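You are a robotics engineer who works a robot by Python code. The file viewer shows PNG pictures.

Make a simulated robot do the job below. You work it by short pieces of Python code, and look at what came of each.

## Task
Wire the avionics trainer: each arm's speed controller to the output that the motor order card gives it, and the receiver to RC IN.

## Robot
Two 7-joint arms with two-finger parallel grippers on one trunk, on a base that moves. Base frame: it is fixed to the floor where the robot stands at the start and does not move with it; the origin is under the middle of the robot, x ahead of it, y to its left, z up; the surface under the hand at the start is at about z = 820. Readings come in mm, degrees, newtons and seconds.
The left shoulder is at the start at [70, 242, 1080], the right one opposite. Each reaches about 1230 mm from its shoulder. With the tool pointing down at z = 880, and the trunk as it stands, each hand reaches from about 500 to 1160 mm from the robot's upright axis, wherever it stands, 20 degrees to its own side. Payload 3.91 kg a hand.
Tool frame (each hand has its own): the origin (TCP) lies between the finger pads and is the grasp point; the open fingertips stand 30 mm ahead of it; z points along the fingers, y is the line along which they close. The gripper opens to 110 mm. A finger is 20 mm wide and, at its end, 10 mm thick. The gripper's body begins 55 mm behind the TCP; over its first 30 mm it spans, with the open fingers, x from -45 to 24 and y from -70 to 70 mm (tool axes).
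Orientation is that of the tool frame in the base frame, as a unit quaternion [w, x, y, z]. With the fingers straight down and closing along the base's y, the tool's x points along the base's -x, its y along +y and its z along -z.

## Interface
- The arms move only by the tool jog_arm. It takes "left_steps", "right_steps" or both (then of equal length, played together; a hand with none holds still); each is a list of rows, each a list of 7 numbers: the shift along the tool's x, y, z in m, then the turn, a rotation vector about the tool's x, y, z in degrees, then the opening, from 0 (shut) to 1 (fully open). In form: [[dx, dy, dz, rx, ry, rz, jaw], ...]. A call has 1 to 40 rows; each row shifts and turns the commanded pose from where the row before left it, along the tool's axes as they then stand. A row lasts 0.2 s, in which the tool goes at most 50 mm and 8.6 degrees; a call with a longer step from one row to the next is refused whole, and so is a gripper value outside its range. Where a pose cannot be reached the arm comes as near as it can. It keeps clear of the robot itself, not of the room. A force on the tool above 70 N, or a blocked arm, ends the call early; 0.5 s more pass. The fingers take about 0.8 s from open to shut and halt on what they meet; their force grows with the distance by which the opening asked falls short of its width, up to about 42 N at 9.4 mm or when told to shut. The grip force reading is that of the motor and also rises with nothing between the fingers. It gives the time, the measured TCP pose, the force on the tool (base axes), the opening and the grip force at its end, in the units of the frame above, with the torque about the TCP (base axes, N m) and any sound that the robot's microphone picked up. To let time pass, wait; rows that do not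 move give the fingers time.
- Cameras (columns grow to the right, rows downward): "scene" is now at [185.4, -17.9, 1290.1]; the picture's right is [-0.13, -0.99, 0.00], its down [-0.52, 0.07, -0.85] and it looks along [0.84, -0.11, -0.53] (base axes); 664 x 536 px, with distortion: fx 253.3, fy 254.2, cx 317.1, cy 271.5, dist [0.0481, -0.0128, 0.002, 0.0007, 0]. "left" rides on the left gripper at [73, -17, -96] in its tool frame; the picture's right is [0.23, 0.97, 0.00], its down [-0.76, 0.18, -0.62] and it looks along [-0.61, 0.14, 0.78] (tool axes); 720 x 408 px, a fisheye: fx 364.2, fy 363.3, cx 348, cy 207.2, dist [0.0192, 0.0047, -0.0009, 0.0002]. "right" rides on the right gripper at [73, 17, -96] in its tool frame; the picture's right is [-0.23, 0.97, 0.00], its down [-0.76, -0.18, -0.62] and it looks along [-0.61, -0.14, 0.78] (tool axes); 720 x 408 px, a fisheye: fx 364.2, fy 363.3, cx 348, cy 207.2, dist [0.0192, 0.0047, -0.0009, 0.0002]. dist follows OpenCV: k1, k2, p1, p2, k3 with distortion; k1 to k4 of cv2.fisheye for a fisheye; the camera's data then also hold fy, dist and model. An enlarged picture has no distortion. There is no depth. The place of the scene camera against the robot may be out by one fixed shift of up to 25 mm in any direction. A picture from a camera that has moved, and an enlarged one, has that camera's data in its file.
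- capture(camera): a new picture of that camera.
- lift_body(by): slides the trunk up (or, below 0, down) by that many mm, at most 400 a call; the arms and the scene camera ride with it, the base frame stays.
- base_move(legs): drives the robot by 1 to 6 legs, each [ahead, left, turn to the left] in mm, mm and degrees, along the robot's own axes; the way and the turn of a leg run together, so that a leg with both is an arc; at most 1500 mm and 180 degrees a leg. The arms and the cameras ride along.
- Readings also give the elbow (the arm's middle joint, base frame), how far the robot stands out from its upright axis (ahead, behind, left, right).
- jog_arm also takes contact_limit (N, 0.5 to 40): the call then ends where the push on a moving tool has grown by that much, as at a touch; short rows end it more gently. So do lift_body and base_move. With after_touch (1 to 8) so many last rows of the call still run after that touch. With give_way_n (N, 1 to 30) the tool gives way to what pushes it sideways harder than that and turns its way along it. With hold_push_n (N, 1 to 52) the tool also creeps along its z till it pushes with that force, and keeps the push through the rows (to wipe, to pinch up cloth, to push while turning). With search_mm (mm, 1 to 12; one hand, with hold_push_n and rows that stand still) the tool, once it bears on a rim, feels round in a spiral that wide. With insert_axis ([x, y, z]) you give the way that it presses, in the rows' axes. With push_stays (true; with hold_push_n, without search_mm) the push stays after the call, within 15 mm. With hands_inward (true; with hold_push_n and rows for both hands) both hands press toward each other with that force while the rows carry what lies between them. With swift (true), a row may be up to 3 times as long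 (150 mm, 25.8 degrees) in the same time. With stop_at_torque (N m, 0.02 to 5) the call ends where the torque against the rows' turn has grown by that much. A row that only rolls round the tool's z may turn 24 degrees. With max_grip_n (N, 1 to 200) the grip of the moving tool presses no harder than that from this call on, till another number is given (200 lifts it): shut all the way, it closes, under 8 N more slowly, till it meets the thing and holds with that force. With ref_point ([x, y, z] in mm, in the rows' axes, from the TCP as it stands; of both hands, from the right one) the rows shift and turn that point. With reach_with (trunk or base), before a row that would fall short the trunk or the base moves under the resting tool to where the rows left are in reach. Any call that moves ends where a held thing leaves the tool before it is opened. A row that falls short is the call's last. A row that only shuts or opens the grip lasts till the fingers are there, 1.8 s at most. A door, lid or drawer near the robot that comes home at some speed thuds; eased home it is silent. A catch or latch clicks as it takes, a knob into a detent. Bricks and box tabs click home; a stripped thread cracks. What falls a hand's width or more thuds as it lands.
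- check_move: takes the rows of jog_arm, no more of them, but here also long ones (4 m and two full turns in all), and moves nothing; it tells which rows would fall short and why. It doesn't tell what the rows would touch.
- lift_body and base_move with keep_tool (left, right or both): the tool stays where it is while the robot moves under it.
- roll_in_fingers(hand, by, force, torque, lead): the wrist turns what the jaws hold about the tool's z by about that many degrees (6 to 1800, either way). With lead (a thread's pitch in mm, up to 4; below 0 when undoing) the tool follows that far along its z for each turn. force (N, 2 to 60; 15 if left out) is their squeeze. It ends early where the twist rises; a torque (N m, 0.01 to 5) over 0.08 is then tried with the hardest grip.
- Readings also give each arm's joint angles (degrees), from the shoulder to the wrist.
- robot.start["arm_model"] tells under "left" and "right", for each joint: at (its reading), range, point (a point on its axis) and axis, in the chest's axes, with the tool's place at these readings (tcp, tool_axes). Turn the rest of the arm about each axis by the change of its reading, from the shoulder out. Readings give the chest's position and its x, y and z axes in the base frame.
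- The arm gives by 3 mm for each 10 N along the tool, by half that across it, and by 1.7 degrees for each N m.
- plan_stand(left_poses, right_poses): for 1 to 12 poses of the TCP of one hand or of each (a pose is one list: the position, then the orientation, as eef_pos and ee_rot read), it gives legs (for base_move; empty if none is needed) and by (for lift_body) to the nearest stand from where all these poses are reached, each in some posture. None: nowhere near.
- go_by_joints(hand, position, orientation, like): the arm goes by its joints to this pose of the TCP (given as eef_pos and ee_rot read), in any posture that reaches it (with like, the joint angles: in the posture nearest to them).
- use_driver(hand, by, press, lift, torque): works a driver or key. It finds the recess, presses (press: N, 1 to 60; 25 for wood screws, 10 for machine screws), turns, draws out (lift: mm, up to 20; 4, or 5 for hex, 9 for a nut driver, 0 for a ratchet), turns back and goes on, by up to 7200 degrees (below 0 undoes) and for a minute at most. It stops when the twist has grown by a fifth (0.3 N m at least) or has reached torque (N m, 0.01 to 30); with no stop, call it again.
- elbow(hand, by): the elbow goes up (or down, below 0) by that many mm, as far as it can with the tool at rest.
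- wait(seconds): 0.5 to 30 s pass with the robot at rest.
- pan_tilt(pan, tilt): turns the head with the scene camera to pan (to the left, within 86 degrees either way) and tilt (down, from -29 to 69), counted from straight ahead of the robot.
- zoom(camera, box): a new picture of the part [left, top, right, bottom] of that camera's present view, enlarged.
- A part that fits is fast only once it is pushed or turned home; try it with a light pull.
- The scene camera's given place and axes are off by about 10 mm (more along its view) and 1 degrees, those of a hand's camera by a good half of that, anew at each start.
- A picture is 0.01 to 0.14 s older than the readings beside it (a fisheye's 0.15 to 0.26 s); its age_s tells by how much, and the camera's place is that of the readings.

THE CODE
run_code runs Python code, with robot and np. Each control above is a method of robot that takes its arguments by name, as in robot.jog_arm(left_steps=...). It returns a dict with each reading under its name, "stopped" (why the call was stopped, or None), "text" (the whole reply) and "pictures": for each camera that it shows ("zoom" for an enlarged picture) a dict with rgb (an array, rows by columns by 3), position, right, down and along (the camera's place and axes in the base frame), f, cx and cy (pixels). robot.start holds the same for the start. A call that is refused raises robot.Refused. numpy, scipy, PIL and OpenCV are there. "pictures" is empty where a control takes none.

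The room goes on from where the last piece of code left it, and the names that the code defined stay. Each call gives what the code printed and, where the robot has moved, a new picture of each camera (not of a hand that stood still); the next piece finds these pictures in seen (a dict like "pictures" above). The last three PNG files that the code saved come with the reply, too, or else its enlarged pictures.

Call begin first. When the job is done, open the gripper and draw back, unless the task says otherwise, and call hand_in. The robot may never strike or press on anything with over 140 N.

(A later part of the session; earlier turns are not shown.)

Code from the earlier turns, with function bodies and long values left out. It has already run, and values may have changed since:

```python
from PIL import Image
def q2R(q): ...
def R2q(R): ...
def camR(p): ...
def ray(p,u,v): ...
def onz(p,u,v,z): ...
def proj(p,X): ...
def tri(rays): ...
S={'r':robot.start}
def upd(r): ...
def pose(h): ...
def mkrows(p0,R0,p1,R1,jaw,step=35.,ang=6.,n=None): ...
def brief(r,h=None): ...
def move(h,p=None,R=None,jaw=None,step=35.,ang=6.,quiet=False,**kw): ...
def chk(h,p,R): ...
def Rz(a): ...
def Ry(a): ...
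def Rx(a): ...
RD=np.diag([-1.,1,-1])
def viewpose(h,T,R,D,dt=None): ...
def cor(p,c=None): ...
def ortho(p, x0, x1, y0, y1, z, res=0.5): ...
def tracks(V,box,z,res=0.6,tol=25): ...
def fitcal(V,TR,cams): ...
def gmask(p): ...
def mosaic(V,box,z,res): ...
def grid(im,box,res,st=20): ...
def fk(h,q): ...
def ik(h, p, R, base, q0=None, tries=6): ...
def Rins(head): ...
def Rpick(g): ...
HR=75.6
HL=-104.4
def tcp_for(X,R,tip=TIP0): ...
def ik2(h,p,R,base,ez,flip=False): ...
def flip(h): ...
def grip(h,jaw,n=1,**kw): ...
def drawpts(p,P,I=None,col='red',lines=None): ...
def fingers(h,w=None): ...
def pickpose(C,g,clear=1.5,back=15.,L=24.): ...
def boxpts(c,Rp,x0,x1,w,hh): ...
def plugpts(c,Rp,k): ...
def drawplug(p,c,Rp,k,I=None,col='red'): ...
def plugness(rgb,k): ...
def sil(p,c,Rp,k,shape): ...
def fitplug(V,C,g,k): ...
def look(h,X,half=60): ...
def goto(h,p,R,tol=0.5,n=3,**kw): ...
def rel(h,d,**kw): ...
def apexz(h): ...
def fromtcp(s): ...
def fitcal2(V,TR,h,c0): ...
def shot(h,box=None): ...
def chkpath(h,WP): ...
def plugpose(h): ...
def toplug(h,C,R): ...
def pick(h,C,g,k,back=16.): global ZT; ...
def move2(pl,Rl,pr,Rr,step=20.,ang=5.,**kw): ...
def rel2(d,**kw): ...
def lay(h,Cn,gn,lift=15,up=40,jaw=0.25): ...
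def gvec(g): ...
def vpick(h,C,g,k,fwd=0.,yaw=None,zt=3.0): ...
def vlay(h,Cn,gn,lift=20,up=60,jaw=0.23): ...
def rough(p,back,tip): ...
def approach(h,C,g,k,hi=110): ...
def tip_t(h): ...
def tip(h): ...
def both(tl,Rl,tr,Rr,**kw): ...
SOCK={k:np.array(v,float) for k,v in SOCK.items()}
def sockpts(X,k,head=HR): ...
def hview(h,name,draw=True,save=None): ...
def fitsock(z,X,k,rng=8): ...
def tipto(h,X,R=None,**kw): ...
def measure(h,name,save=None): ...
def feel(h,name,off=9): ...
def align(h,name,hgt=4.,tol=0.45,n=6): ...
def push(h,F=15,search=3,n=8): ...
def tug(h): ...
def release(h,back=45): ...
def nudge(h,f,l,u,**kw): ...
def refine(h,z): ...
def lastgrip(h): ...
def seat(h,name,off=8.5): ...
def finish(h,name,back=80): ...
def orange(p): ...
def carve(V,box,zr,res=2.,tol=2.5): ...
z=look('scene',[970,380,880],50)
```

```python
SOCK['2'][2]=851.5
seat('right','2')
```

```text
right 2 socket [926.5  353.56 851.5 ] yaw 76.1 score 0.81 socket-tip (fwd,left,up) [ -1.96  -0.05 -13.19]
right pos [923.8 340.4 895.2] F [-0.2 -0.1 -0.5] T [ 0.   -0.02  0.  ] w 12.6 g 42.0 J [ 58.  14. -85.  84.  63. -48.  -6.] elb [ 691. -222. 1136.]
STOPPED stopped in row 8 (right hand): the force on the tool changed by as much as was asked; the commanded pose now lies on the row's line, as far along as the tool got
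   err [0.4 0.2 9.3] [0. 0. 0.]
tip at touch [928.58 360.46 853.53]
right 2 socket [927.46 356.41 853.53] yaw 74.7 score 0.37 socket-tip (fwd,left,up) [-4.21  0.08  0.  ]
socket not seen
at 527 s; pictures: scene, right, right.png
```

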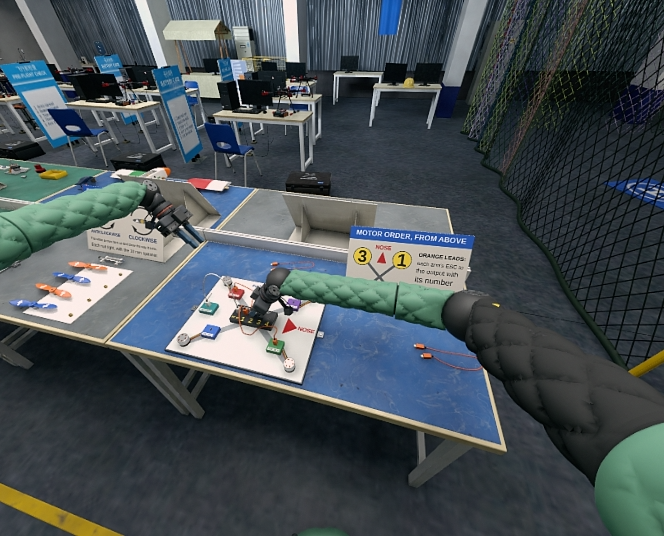

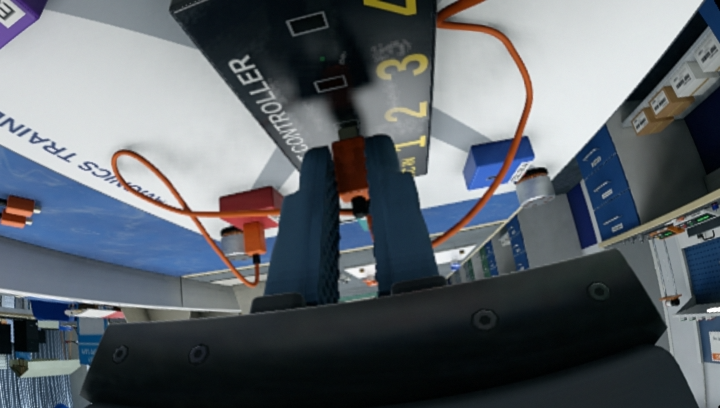

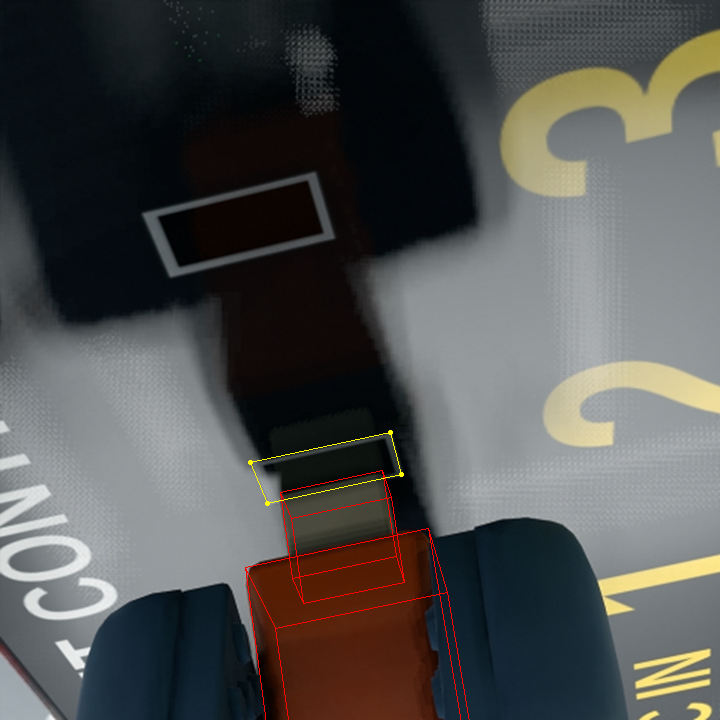

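```python
SOCK['2']=np.array([927.46,356.41,853.53])
nudge('right',0,0,2.5);nudge('right',-4.3,0.1,0)
r=rel('right',[0,0,-7],step=0.6,contact_limit=4,quiet=True)
print(tip('right')-SOCK['2']);z=hview('right','2',draw=False,save='in.png')
```

```text
right pos [921.8 337.  896.1] F [-0.2 -0.8  0.3] T [-0.01 -0.01  0.02] w 12.6 g 42.5 J [ 58.  15. -85.  85.  63. -49.  -6.] elb [ 690. -229. 1130.]
STOPPED stopped in row 6 (right hand): the force on the tool changed by as much as was asked; the commanded pose now lies on the row's line, as far along as the tool got
   err [-0.9 -0.3  5.5] [0.01 0.1  0.2 ]
[-0.88  0.65  0.9 ]
at 530 s; pictures: scene, right, in.png
```

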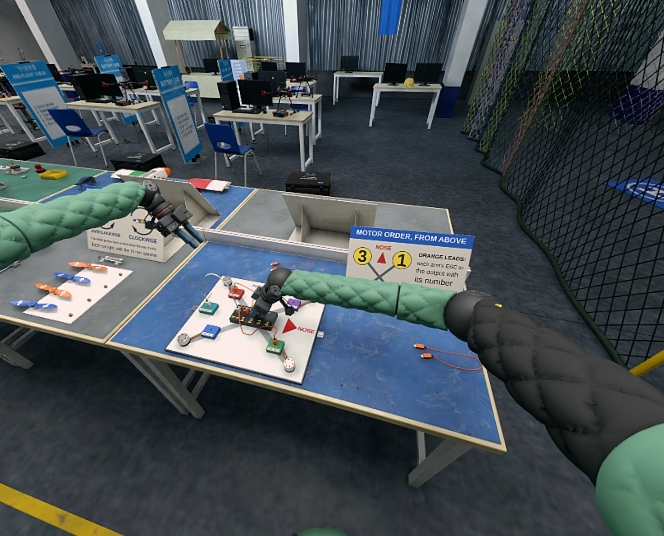

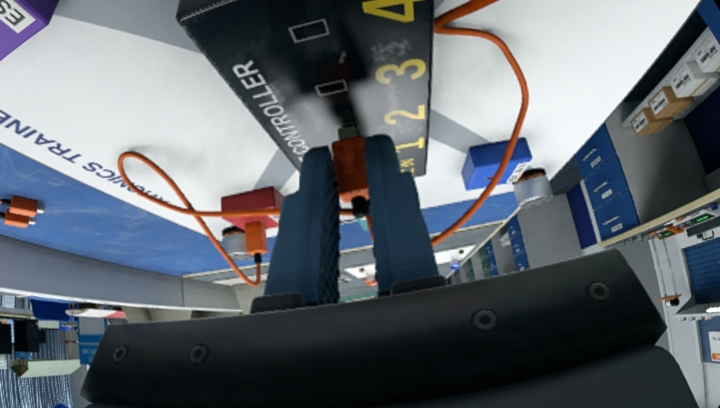

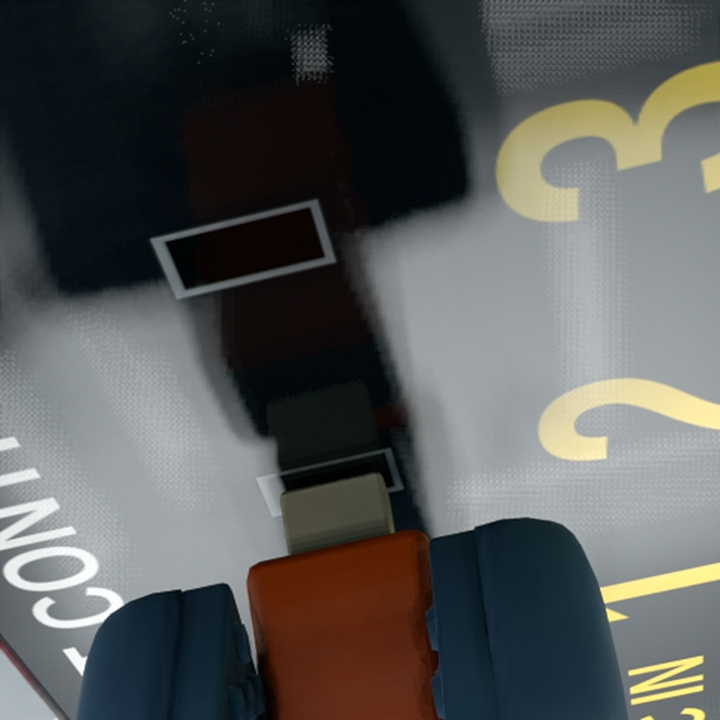

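```python
nudge('right',0,0,1.0);nudge('right',-1.6,0,0)
if finish('right','2',back=110):
    rel('right',[0,-40,70])
z=look('scene',[950,360,880],55);Image.fromarray(z['rgb']).save('z.png')
```

```text
["right joints allow a turn about the tool's z of: [210.0, -360.0]", 'the right tool went since the first touch: [0.2, -0.9, -5.5]', 'heard: snap', 'stopped in row 8 (right hand): it sank and bears again, or is held from two sides; the commanded pose is now the measured one']
right pos [922.5 336.1 887.4] F [-0.8 -1.5  0. ] T [-0.05  0.03  0.04] w 12.6 g 41.9 J [ 56.  15. -84.  84.  63. -46.  -8.] elb [ 685. -233. 1127.]
STOPPED stopped in row 8 (right hand): it sank and bears again, or is held from two sides; the commanded pose is now the measured one
  >> heard: snap
depth [ 0.09  1.09 -7.1 ]
right pos [922.4 336.1 887.4] F [-1.3  0.1 -1.4] T [-0.1   0.02  0.01] w 12.6 g 41.5 J [ 56.  15. -84.  84.  63. -46.  -8.] elb [ 685. -227. 1124.]
STOPPED stopped in row 7 (right hand): the force on the tool changed by as much as was asked; the commanded pose now lies on the row's line, as far along as the tool got
   err [-0.1  0.  -3. ] [0. 0. 0.]
tug: held [-0.1  0.   0. ]
right pos [906.3 272.  976.8] F [-0.4 -0.7 -0.1] T [0.04 0.01 0.02] w 24.0 g 0.2 J [ 60.  23. -82.  97.  65. -52.  -4.] elb [ 684. -308. 1163.]
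   err [-1.02  0.12  1.07] [0. 0. 0.]
right pos [ 906.1  232.4 1045.5] F [-0.3 -0.1 -0.5] T [-0.01 -0.05  0.  ] w 24.0 g 0.0 J [ 63.  28. -80. 103.  69. -55.  -4.] elb [ 686. -350. 1200.]
   err [-0.2  0.4 -1.3] [0. 0. 0.]
at 542 s; pictures: scene, right, home.png, z.png
```

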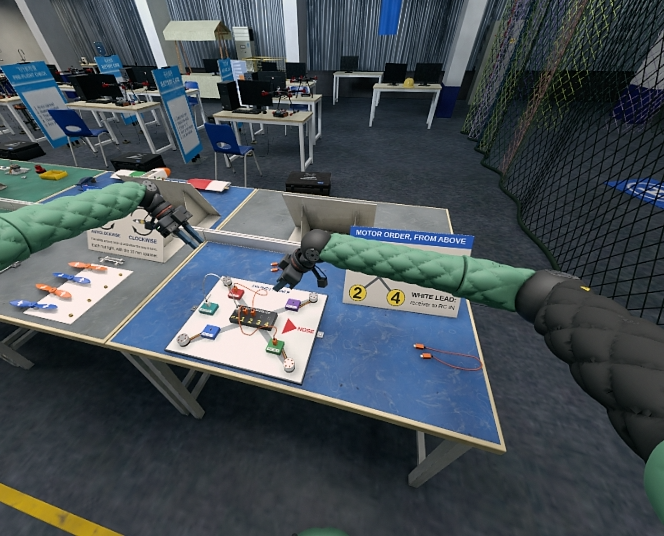

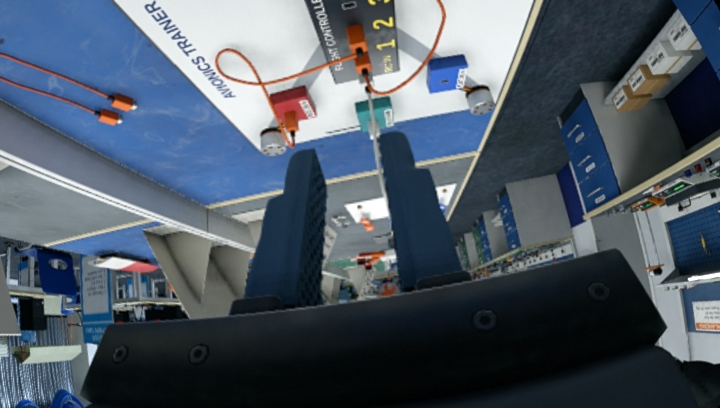

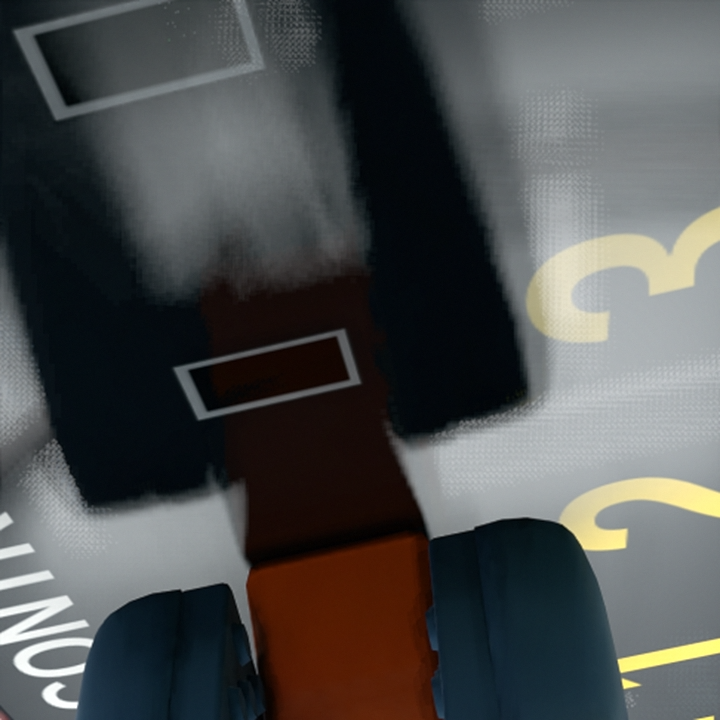

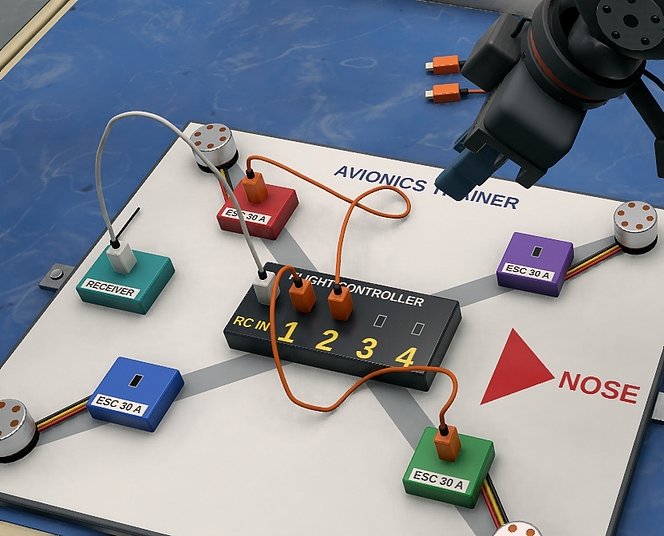

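```python
move('right',[700,-100,1120],Rz(100)@Ry(-10)@RD,quiet=True)
move('right',[600,-420,1120],Rz(150)@RD)
move('left',[1050,450,1160],Rz(-100)@Ry(-15)@RD)
v1=shot('left')
move('left',[1100,300,1120],Rz(-90)@Ry(0)@RD)
v2=shot('left')
box=(950,1400,-100,520);grid(mosaic([v1,v2],box,823,0.6),box,0.6,50).save('map.png')
```

```text
right pos [ 599.6 -418.4 1122.2] F [ 0.3 -0.4  0.4] T [ 0.02  0.04 -0.02] w 24.0 g 0.0 J [  69.  101.  -86.  136.   80.  -76. -114.] elb [ 177. -671. 1444.]
   err [-0.4  1.6  2.2] [-0.47  0.01  0.2 ]
left pos [1047.7  452.6 1160.4] F [0.  0.  0.2] T [-0.03  0.02  0.  ] w 23.6 g 0.0 J [ 88.  50. -94.  83. 103. -78. -69.] elb [ 610.  745. 1399.]
   err [-2.3  2.6  0.4] [-0.03 -0.31  0.14]
left pos [1101.9  299.  1117.8] F [0.  0.7 0.9] T [ 0.02 -0.02  0.02] w 23.6 g 0.1 J [  89.   32. -101.   77.   92.  -79.  -46.] elb [ 713.  615. 1411.]
   err [ 1.9 -1.  -2.2] [0.32 0.16 0.16]
at 552 s; pictures: scene, right, left, map.png
```

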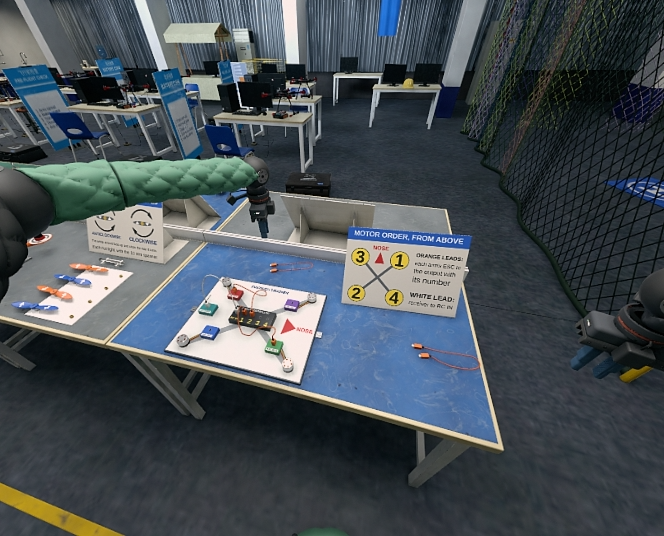

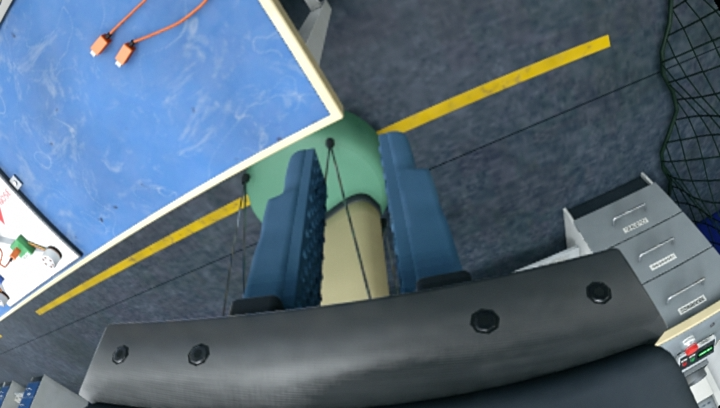

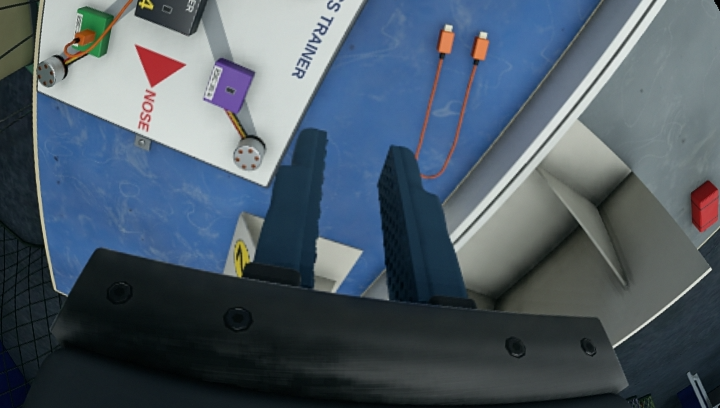

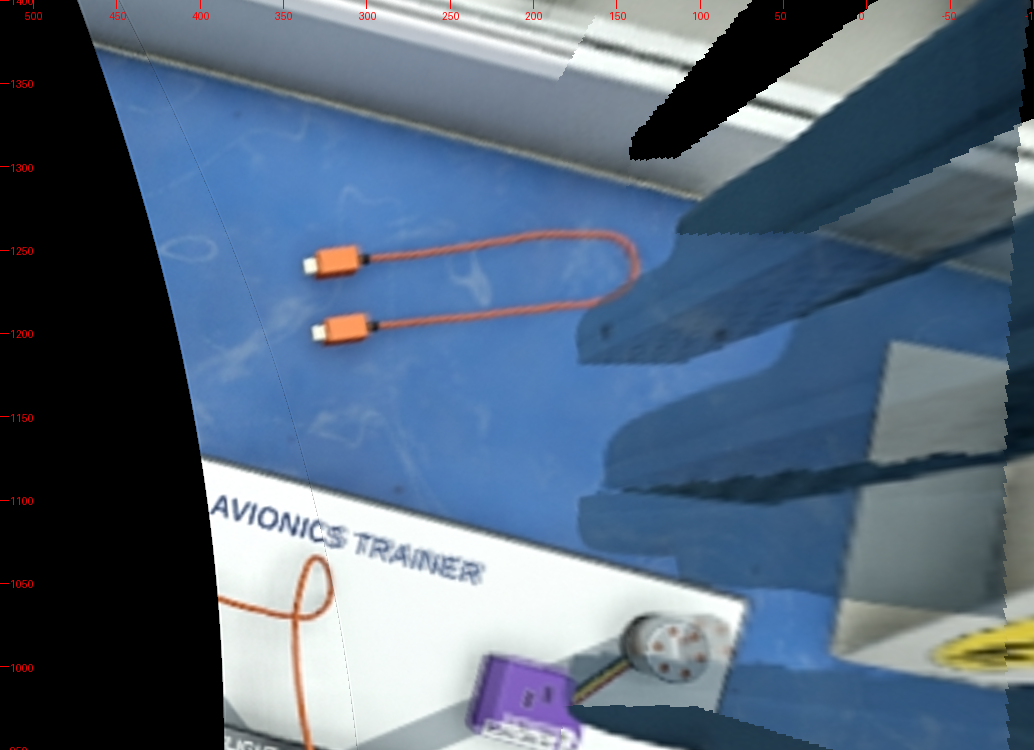

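```python
p,R=pickpose([1203,312],96)
for base in [(290,110,0,1415),(320,110,0,1415),(320,110,0,1330),(350,200,0,1415),(300,110,0,1350)]:
    print(base,[ik2('left',p,R,base,ez,True) for ez in (-200,-130,-60)])
print(S['r']['text'])
```

```text
(290, 110, 0, 1415) [array([  69.,    8., -110.,   46.,   55., -104.,  -37.]), array([  78.,    1., -139.,   46.,   84.,  -92.,  -33.]), None]
(320, 110, 0, 1415) [array([  69.,   11., -108.,   54.,   54., -107.,  -33.]), array([  78.,    6., -132.,   54.,   77.,  -96.,  -28.]), array([  87.,  -10., -170.,   54.,  116.,  -76.,  -31.])]
(320, 110, 0, 1330) [array([  67.,   17.,  -94.,   63.,   44., -118.,  -37.]), array([  77.,   15., -112.,   63.,   62., -110.,  -31.]), array([  86.,    9., -132.,   63.,   80.,  -99.,  -27.])]
(350, 200, 0, 1415) [array([  69.,    5., -110.,   54.,   59., -109.,  -28.]), array([  78.,   -0., -133.,   54.,   82.,  -98.,  -24.]), array([  87.,  -16., -170.,   54.,  119.,  -79.,  -28.])]
(300, 110, 0, 1350) [array([  68.,   14.,  -96.,   57.,   45., -114.,  -39.]), array([  77.,   11., -117.,   57.,   65., -105.,  -32.]), array([  86.,    4., -140.,   57.,   87.,  -94.,  -29.])]
time_s: 552.2
left_eef_pos: [1101.9, 299.0, 1117.8]
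left_ee_rot: [-0.003, 0.706, 0.708, 0.001]
left_wrist_force: [0.0, 0.7, 0.9]
left_wrist_torque: [0.02, -0.02, 0.02]
left_gripper_width: 23.6
left_finger_force: 0.1
left_joint angles: [89.4, 32.3, -101.0, 76.6, 91.9, -78.8, -46.0]
left_elbow: [712.9, 615.1, 1410.7]
right_eef_pos: [599.7, -417.9, 1122.3]
right_ee_rot: [0.004, 0.966, -0.258, 0.001]
right_wrist_force: [0.0, 0.6, -0.3]
right_wrist_torque: [0.02, 0.0, -0.04]
right_gripper_width: 24.0
right_finger_force: 0.1
right_joint angles: [70.3, 101.1, -87.5, 135.8, 79.7, -75.7, -113.7]
right_elbow: [180.9, -667.6, 1446.1]
left joints allow a turn about the tool's z of: [120.0, -220.0]
trunk travel left (down, up): [-864.0, 76.0]
robot x, y, heading: [166.1, 108.6, 0.3]
stands out: [996.0, 270.0, 589.0, 867.0]
chest position: [178.8, 108.3, 1422.3]
chest axes: [[1.0, 0.005, -0.0078], [-0.005, 1.0, 0.0028], [0.0078, -0.0027, 1.0]]
head pan, tilt: [0.0, 42.1]
at 552 s; pictures: none, as the robot has not moved
```

```python
move('left',[950,350,1150],Rz(-88)@Ry(10)@RD)
r=upd(robot.base_move(legs=[[140,0,0]]));brief(r);print(r['robot x, y, heading'],r['chest position'])
p,R=pickpose([1203,312],96)
print(chkpath('left',[(p+[0,0,200],Rz(-85)@Ry(35)@RD),(p+[0,0,110],R),(p,R)]))
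```

```text
left pos [ 948.6  351.8 1150.7] F [0.2 0.  0.6] T [-0.03 -0.02  0.04] w 23.6 g 0.1 J [  97.   45. -106.  103.   87.  -86.  -30.] elb [ 643.  709. 1445.]
   err [-1.4  1.8  0.7] [-0.26 -0.01 -0.13]
left pos [1092.5  351.8 1148.3] F [-0.8 -0.6  0. ] T [ 0.03  0.01 -0.01] w 23.6 g 0.0 J [  97.   44. -106.  103.   87.  -86.  -30.] elb [ 786.  712. 1448.]
right pos [ 742.  -417.7 1119.3] F [-0.2 -0.4  0. ] T [ 0.    0.01 -0.04] w 24.0 g 0.1 J [  67.  101.  -83.  136.   81.  -76. -114.] elb [ 321. -662. 1441.]
[307.8, 115.1, 0.2] [321.0, 109.8, 1408.7]
(6, 'every row is in reach')
at 557 s; pictures: scene, right, left
```

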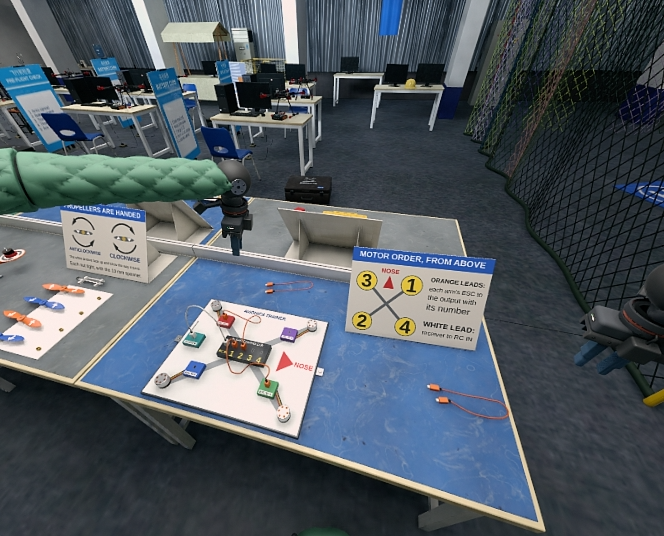

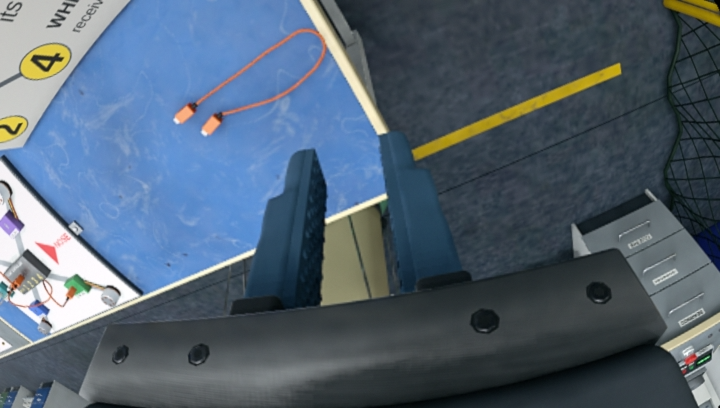

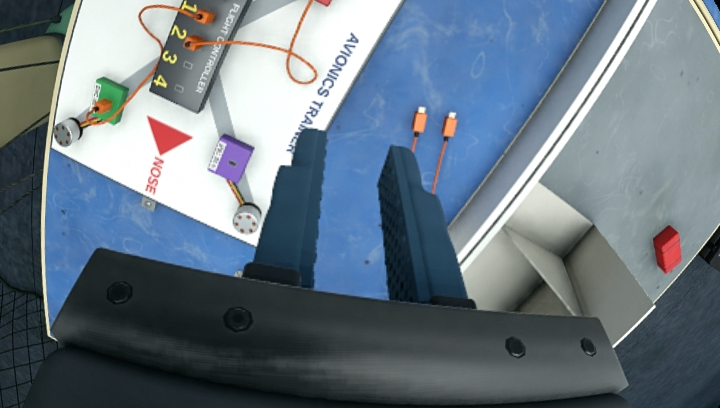

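```python
move('left',p+[0,0,200],Rz(-85)@Ry(35)@RD)
C,g=approach('left',np.array([1203,312,825.5]),96,'o',hi=90)
s=look('scene',[1200,200,880],50);Image.fromarray(s['rgb']).save('z2.png')
```

```text
left pos [1204.   286.2 1046. ] F [-0.4 -0.1 -0.6] T [0.04 0.   0.03] w 23.6 g 0.0 J [  91.   21. -116.   76.   79.  -96.  -30.] elb [ 894.  522. 1408.]
   err [-1.28 -4.08 -0.9 ] [ 0.28 -0.12 -0.28]
every row is in reach
left pos [1205.9  292.1  881.7] F [-0.2  0.6 -0.3] T [ 0.01 -0.01  0.01] w 29.7 g 0.1 J [  79.    8. -126.   55.   72. -100.  -30.] elb [ 906.  406. 1290.]
   err [ 0.62  1.82 -0.2 ] [-0.1   0.15  0.2 ]
plug [1201.46  317.34   97.24] fill 0.952
at 561 s; pictures: scene, left, z.png, z2.png
```

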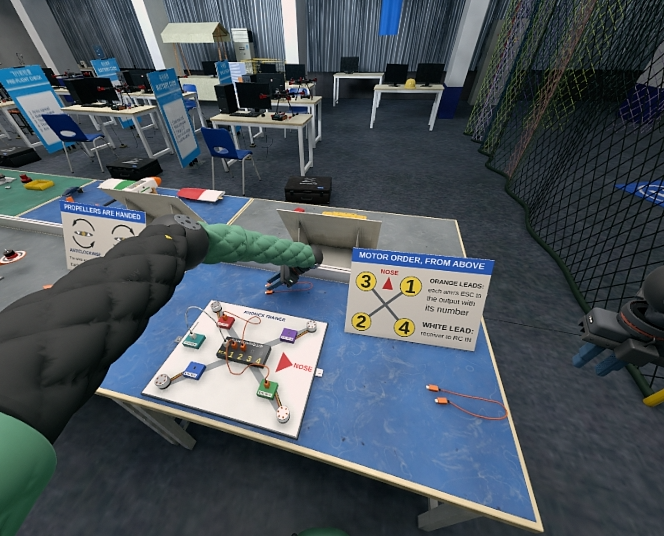

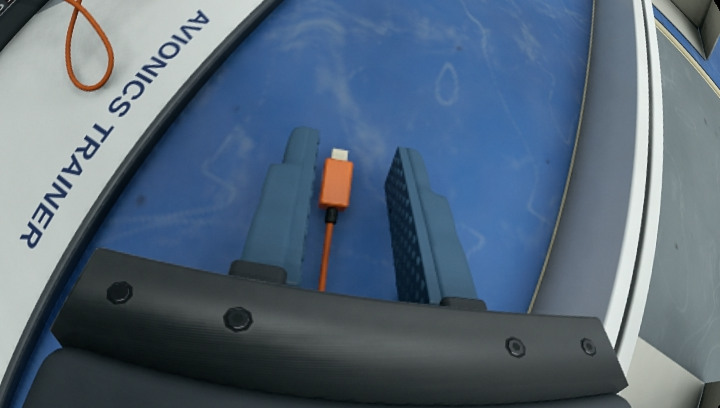

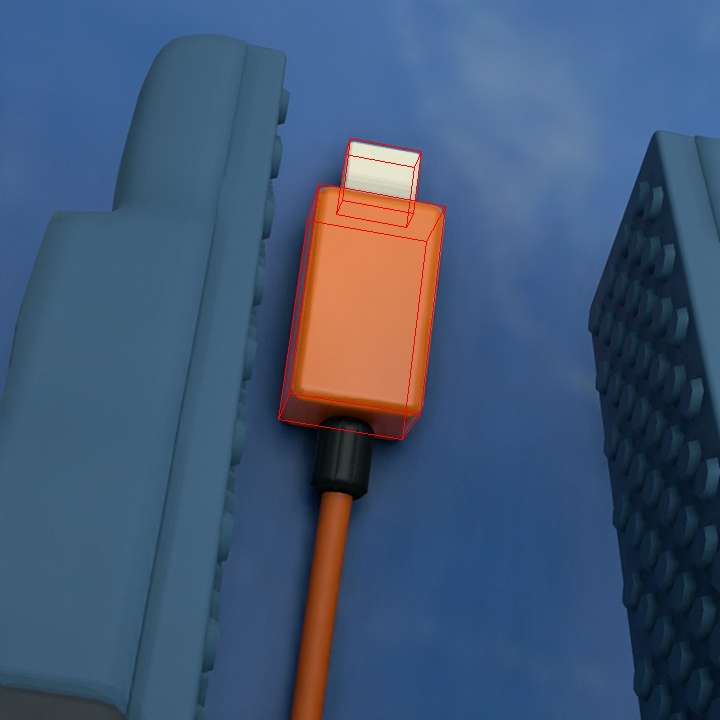

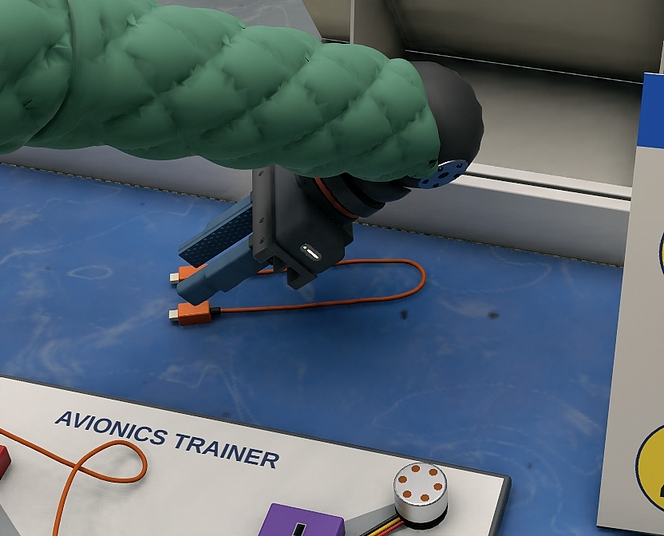

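```python
if pick('left',C,g,'o'):
    refine('left',lastgrip('left'))
    rel('left',[0,0,30],step=10)
    p,R=pose('left');print(chk('left',[1190,300,1050],Rz(-85)@Ry(45)@RD))
    move('left',[1190,300,1050],Rz(-85)@Ry(45)@RD,step=12)
    upd(robot.wait(seconds=1))
    z=look('scene',[1200,240,920],60);Image.fromarray(z['rgb']).save('z.png')
```

```text
left pos [1204.3  293.4  852.9] F [0.2 1.  0.1] T [0.   0.   0.03] w 29.7 g 0.0 J [  76.    7. -126.   51.   72.  -98.  -30.] elb [ 898.  398. 1267.]
   err [-0.04 -1.28  1.  ] [-0.14 -0.31  0.01]
plug [1200.39  315.21   97.13] fill 0.954
left pos [1203.8  293.5  845.9] F [-0.2 -1.  -0.6] T [0.01 0.03 0.03] w 29.7 g 0.1 J [  76.    7. -126.   50.   72.  -98.  -31.] elb [ 898.  390. 1261.]
STOPPED stopped in row 7 (left hand): the force on the tool changed by as much as was asked; the commanded pose now lies on the row's line, as far along as the tool got
   err [1.9 1.1 6.2] [0. 0. 0.]
touch apex z 820.5107388053284
plug [1200.42  315.45   97.07] fill 0.951
  trim [ 1.43 -1.52 -0.05] 0.24
plug [1201.18  315.15   97.21] fill 0.95
  trim [ 0.24 -0.1  -0.25] 0.18
left pos [1203.6  293.1  846.7] F [ 0.  -1.3 -0.5] T [ 0.01 -0.03 -0.02] w 12.8 g 42.0 J [  76.    7. -126.   50.   72.  -98.  -30.] elb [ 895.  392. 1262.]
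in hand [-4.44  0.3  30.84] front gap 4.220533960882133 apex clear 1.0465905543856024
left refine [-1.47 -0.07]
left pos [1204.6  293.2  876.1] F [ 0.1 -0.3 -0.2] T [ 0.02 -0.01 -0.01] w 12.8 g 41.4 J [  78.    8. -125.   54.   72. -100.  -30.] elb [ 901.  405. 1281.]
   err [ 1.   0.1 -0.6] [0. 0. 0.]
every row is in reach
left pos [1189.4  303.7 1049.8] F [-0.5 -0.7 -0.2] T [0.01 0.02 0.01] w 12.8 g 42.1 J [  91.   20. -118.   76.   76. -103.  -29.] elb [ 895.  515. 1411.]
   err [-0.6  3.7 -0.2] [ 0.02  0.38 -0.19]
at 573 s; pictures: scene, left, left_grip.png, z.png
```

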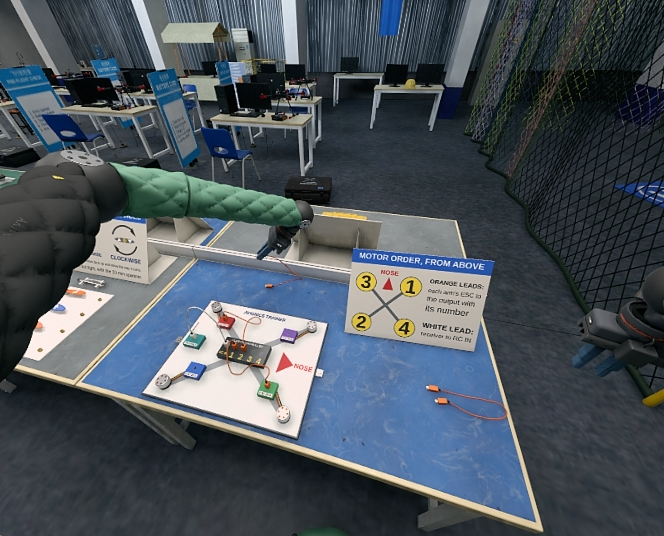

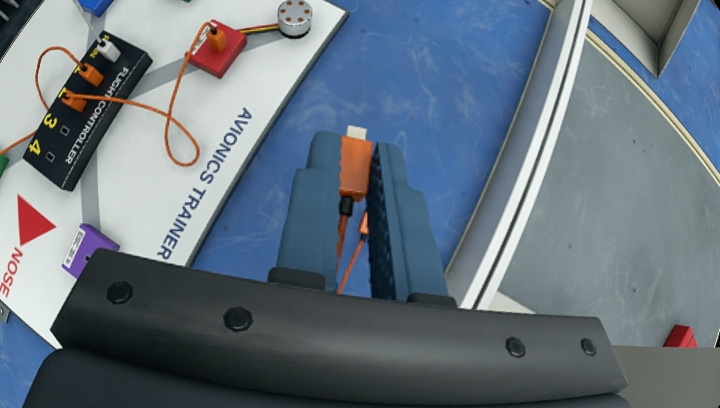

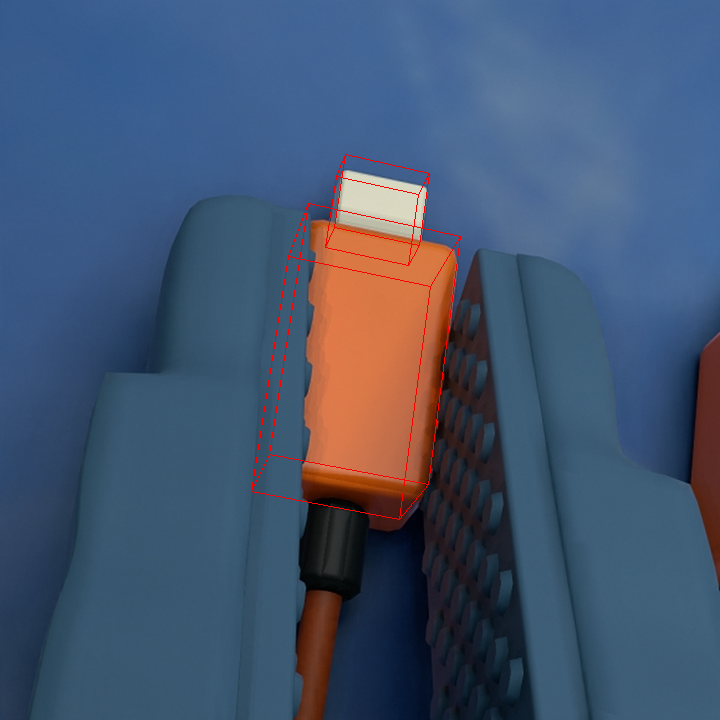

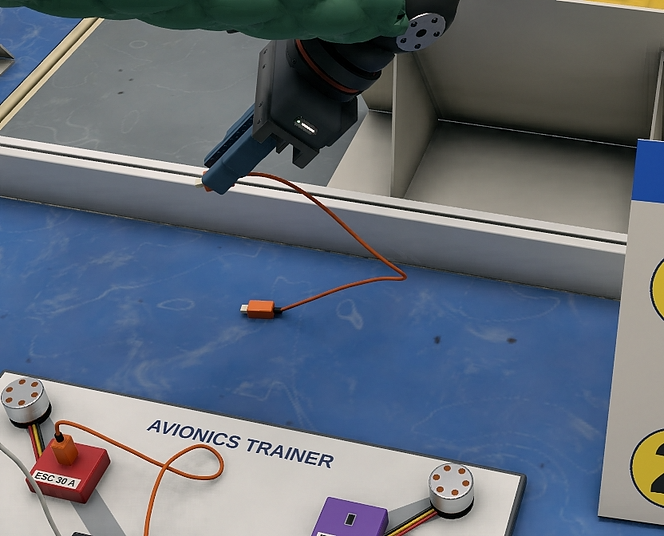

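```python
print(chk('left',[1190,300,1210],Rz(-85)@Ry(35)@RD))
move('left',[1190,300,1210],Rz(-85)@Ry(35)@RD,step=10)
upd(robot.wait(seconds=2))
z=look('scene',[1200,260,1020],75);Image.fromarray(z['rgb']).save('z.png')
```

```text
every row is in reach
left pos [1188.6  296.9 1211.2] F [-0.1  0.4 -0.6] T [0.04 0.01 0.  ] w 12.8 g 42.4 J [ 102.   26. -113.   83.   84. -104.  -31.] elb [ 874.  560. 1501.]
   err [-1.4 -3.1  1.2] [ 0.11 -0.15 -0.2 ]
at 579 s; pictures: scene, left, z.png
```

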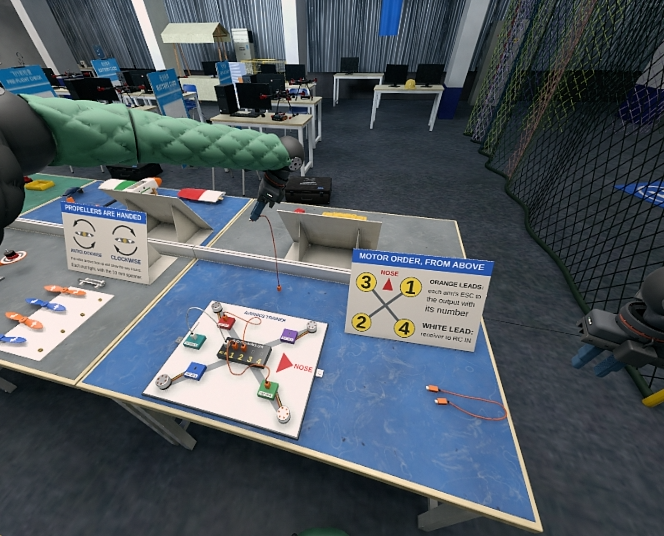

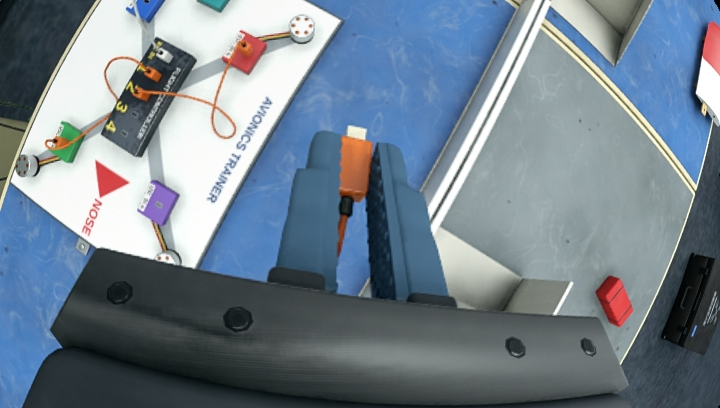

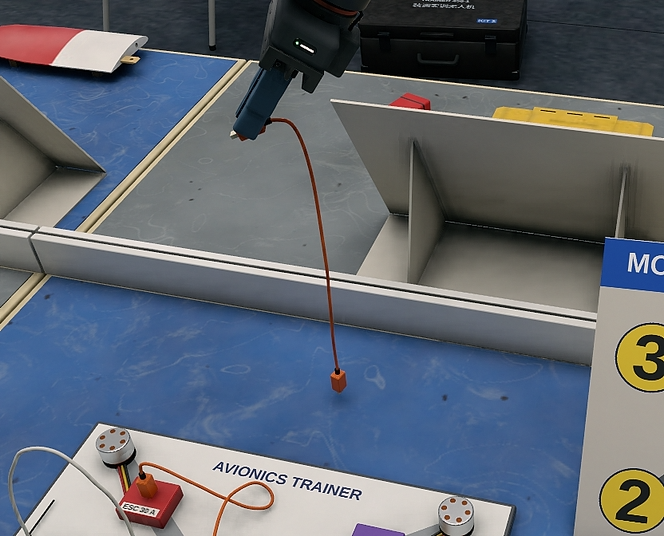

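```python
print(chk('left',[1150,270,1290],Rz(-90)@Ry(20)@RD))
move('left',[1150,270,1290],Rz(-90)@Ry(20)@RD,step=10)
move('left',[1020,240,1290],Rz(-95)@Ry(20)@RD,step=10)
r=upd(robot.base_move(legs=[[-140,0,0]]));brief(r);print(r['robot x, y, heading'])
move('left',[830,90,1290],Rz(-100)@Ry(15)@RD,step=10)
upd(robot.wait(seconds=4))
move('left',[830,80,1230],Rz(-100)@Ry(15)@RD,step=8)
upd(robot.wait(seconds=3))
z=look('scene',[825,30,880],35);Image.fromarray(z['rgb']).save('z.png')
```

```text
every row is in reach
left pos [1148.5  269.6 1288.5] F [-0.6  0.1 -0.9] T [0.02 0.01 0.04] w 12.8 g 41.8 J [ 105.   32. -105.   92.   92. -100.  -32.] elb [ 842.  608. 1529.]
   err [-1.5 -0.4 -1.5] [-0.22  0.08  0.01]
left pos [1020.7  242.1 1291.7] F [-0.6  0.5  0.1] T [ 0.01 -0.04 -0.03] w 12.8 g 41.8 J [ 107.   35. -104.  111.   93. -100.  -22.] elb [ 819.  640. 1538.]
   err [0.7 2.1 1.7] [ 0.37 -0.17  0.28]
left pos [ 879.3  240.4 1292.2] F [ 0.5  1.1 -0.3] T [0.01 0.   0.01] w 12.8 g 42.4 J [ 107.   35. -104.  110.   93. -100.  -22.] elb [ 681.  643. 1538.]
right pos [ 598.  -419.3 1120.7] F [ 0.3 -0.4 -0.1] T [-0.01 -0.02 -0.03] w 24.0 g 0.1 J [  66.  101.  -83.  136.   81.  -75. -114.] elb [ 181. -667. 1447.]
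[169.0, 109.7, 0.3]
left pos [ 831.9   90.1 1286.9] F [ 0.2  0.3 -0.1] T [-0.05  0.03  0.01] w 12.8 g 41.6 J [104.  24. -99. 111.  97. -97. -15.] elb [ 734.  538. 1532.]
   err [ 1.9  0.1 -3.1] [-0.07  0.1  -0.05]
left pos [ 829.9   79.5 1230.6] F [-0.5  0.6 -0.2] T [ 0.01 -0.02  0.  ] w 12.8 g 41.9 J [ 101.   22. -102.  110.   93.  -94.  -13.] elb [ 742.  526. 1503.]
   err [-0.1 -0.5  0.6] [-0.01 -0.3  -0.19]
at 601 s; pictures: scene, right, left, z.png
```

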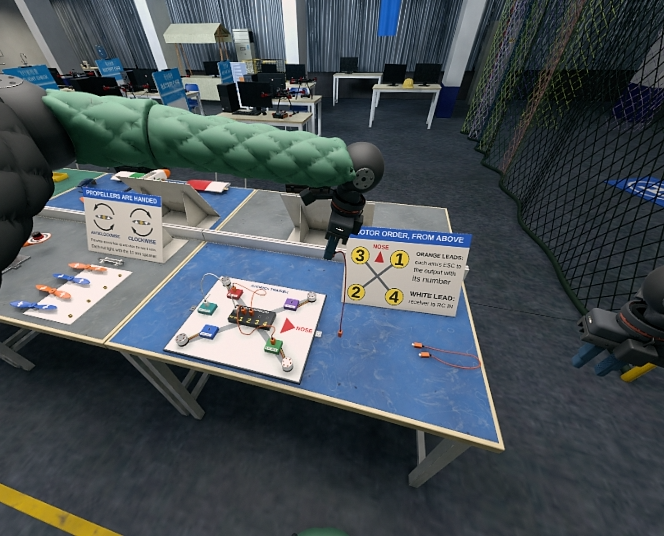

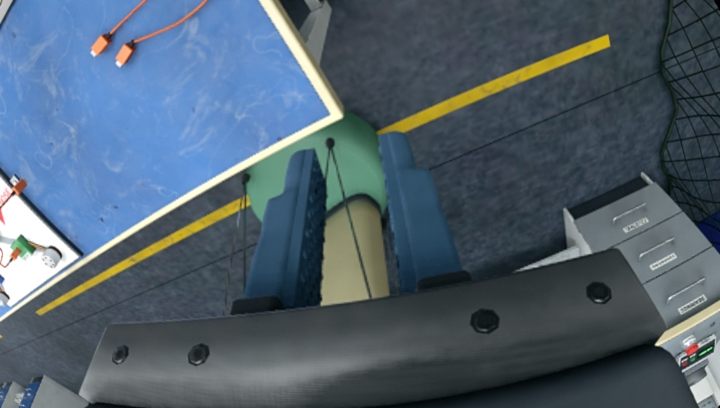

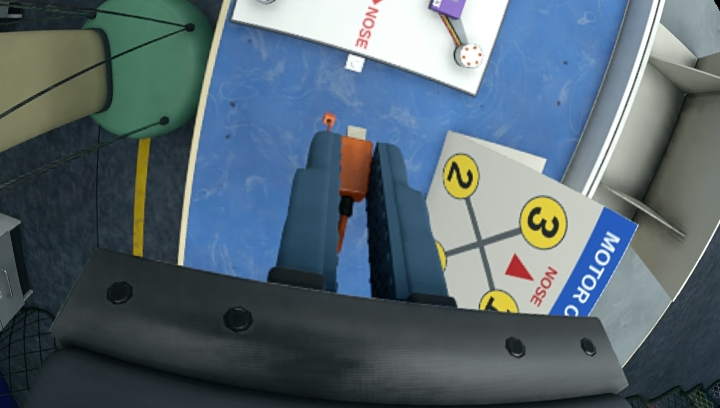

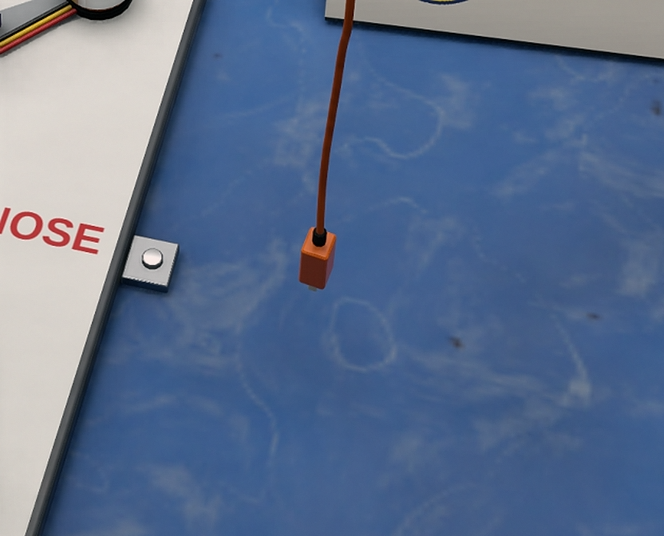

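```python
z=shot('left',[300,90,360,150]);Image.fromarray(z['rgb']).save('z.png')
s=shot('scene');X,e=tri([ray(cor(shot('left')),329,121),ray(s,340,332)]);print(X,e)
box=(X[0]-30,X[0]+30,X[1]-30,X[1]+30);grid(ortho(cor(z),*box,X[2]+12,0.12)[0],box,0.12,10).save('map.png')
```

```text
[827.12  38.32 891.7 ] [2.5804988511137497, 2.58049885111375]
at 601 s; pictures: z.png, map.png
```

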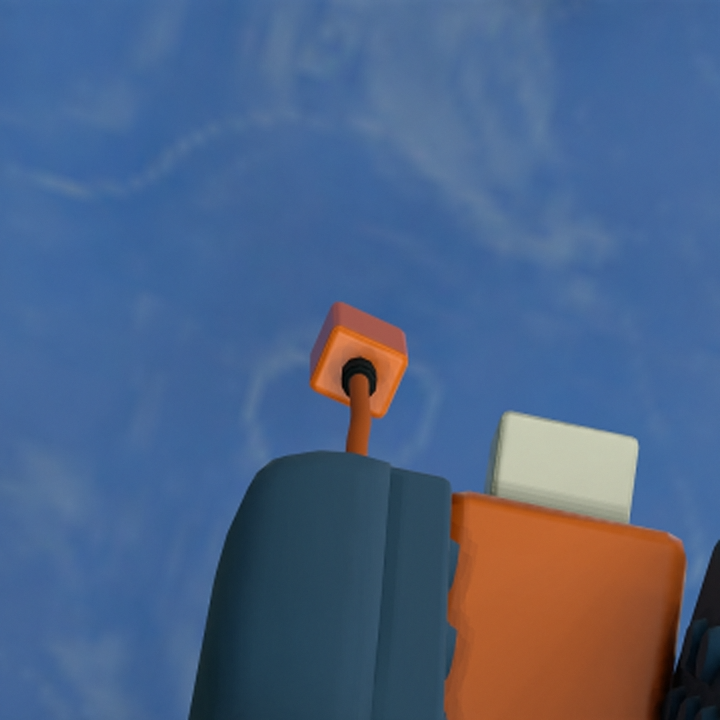

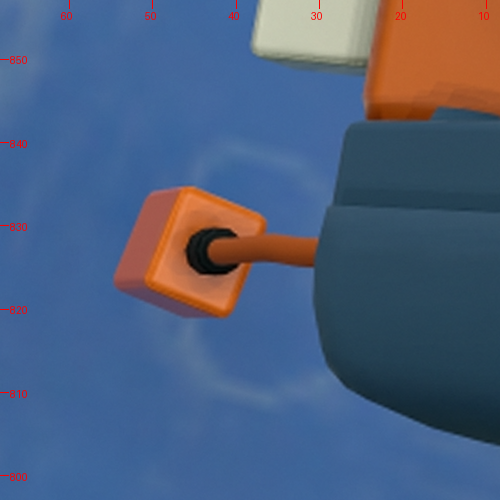

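```python
R=Rz(-113)@Ry(15)@RD
move('left',[868,65,1200],R,step=6,ang=2);upd(robot.wait(seconds=3))
p0=pose('left')[0]*[1,1,0]+[0,0,1178];dv=gvec(232)
move('left',p0,R,step=5,quiet=True)
for s_,d_ in [(25,6),(60,18),(100,42),(135,80),(160,140)]:
    move('left',p0+dv*s_-[0,0,d_],R,step=7,quiet=True)
brief(S['r'],'left');upd(robot.wait(seconds=0.5))
z=look('scene',[840,20,830],35);Image.fromarray(z['rgb']).save('z.png')
```

```text
left pos [ 869.7   63.6 1199. ] F [ 1.3 -0.6 -0.1] T [ 0.    0.07 -0.01] w 12.8 g 42.1 J [  99.   20. -103.  106.   88.  -91.  -28.] elb [ 754.  506. 1490.]
   err [ 1.7 -1.4 -1. ] [-0.29  0.18  0.23]
left pos [ 773.3  -64.3 1036.6] F [-0.4 -0.1 -0.7] T [0.01 0.03 0.01] w 12.8 g 42.2 J [  88.    5. -109.  103.   80.  -86.  -14.] elb [ 781.  370. 1385.]
at 617 s; pictures: scene, left, z.png
```

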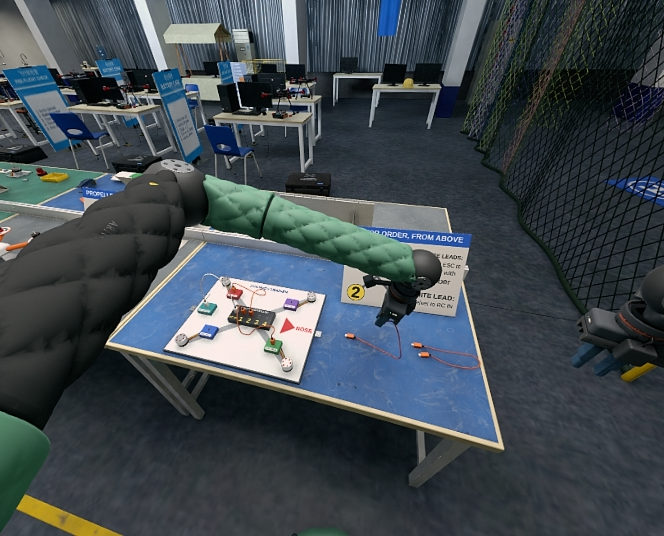

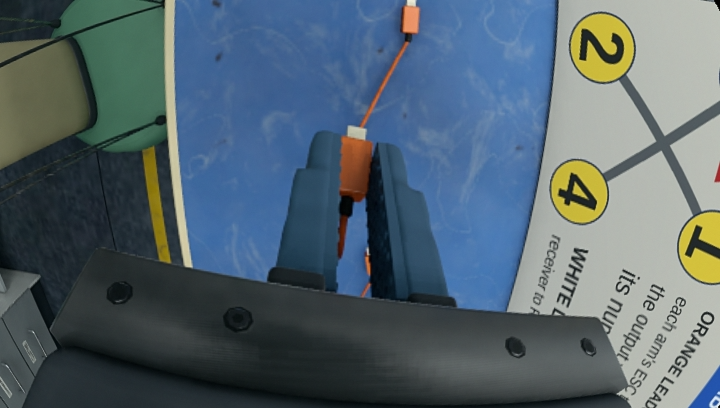

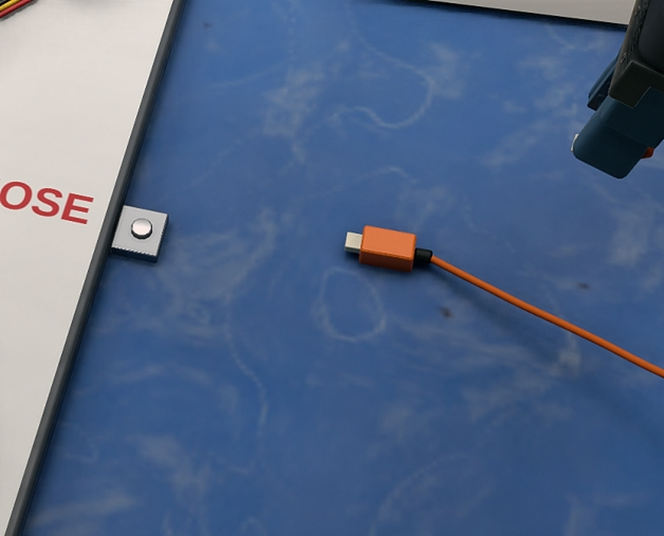

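```python
tipto('left',[700,-30,930],Rz(-113)@Ry(5)@RD,step=10,ang=4)
tipto('left',[665,40,870],Rz(-110)@Ry(-20)@RD,step=10,ang=4);brief(S['r'],'left')
z=look('scene',[780,-50,830],60);Image.fromarray(z['rgb']).save('z.png')
```

```text
left pos [669.   50.1 914.7] F [-0.1  0.5 -0.7] T [0.01 0.   0.02] w 12.8 g 41.6 J [  73.   29. -110.  118.   67.  -54.  -16.] elb [ 700.  589. 1257.]
at 622 s; pictures: scene, left, z.png
```

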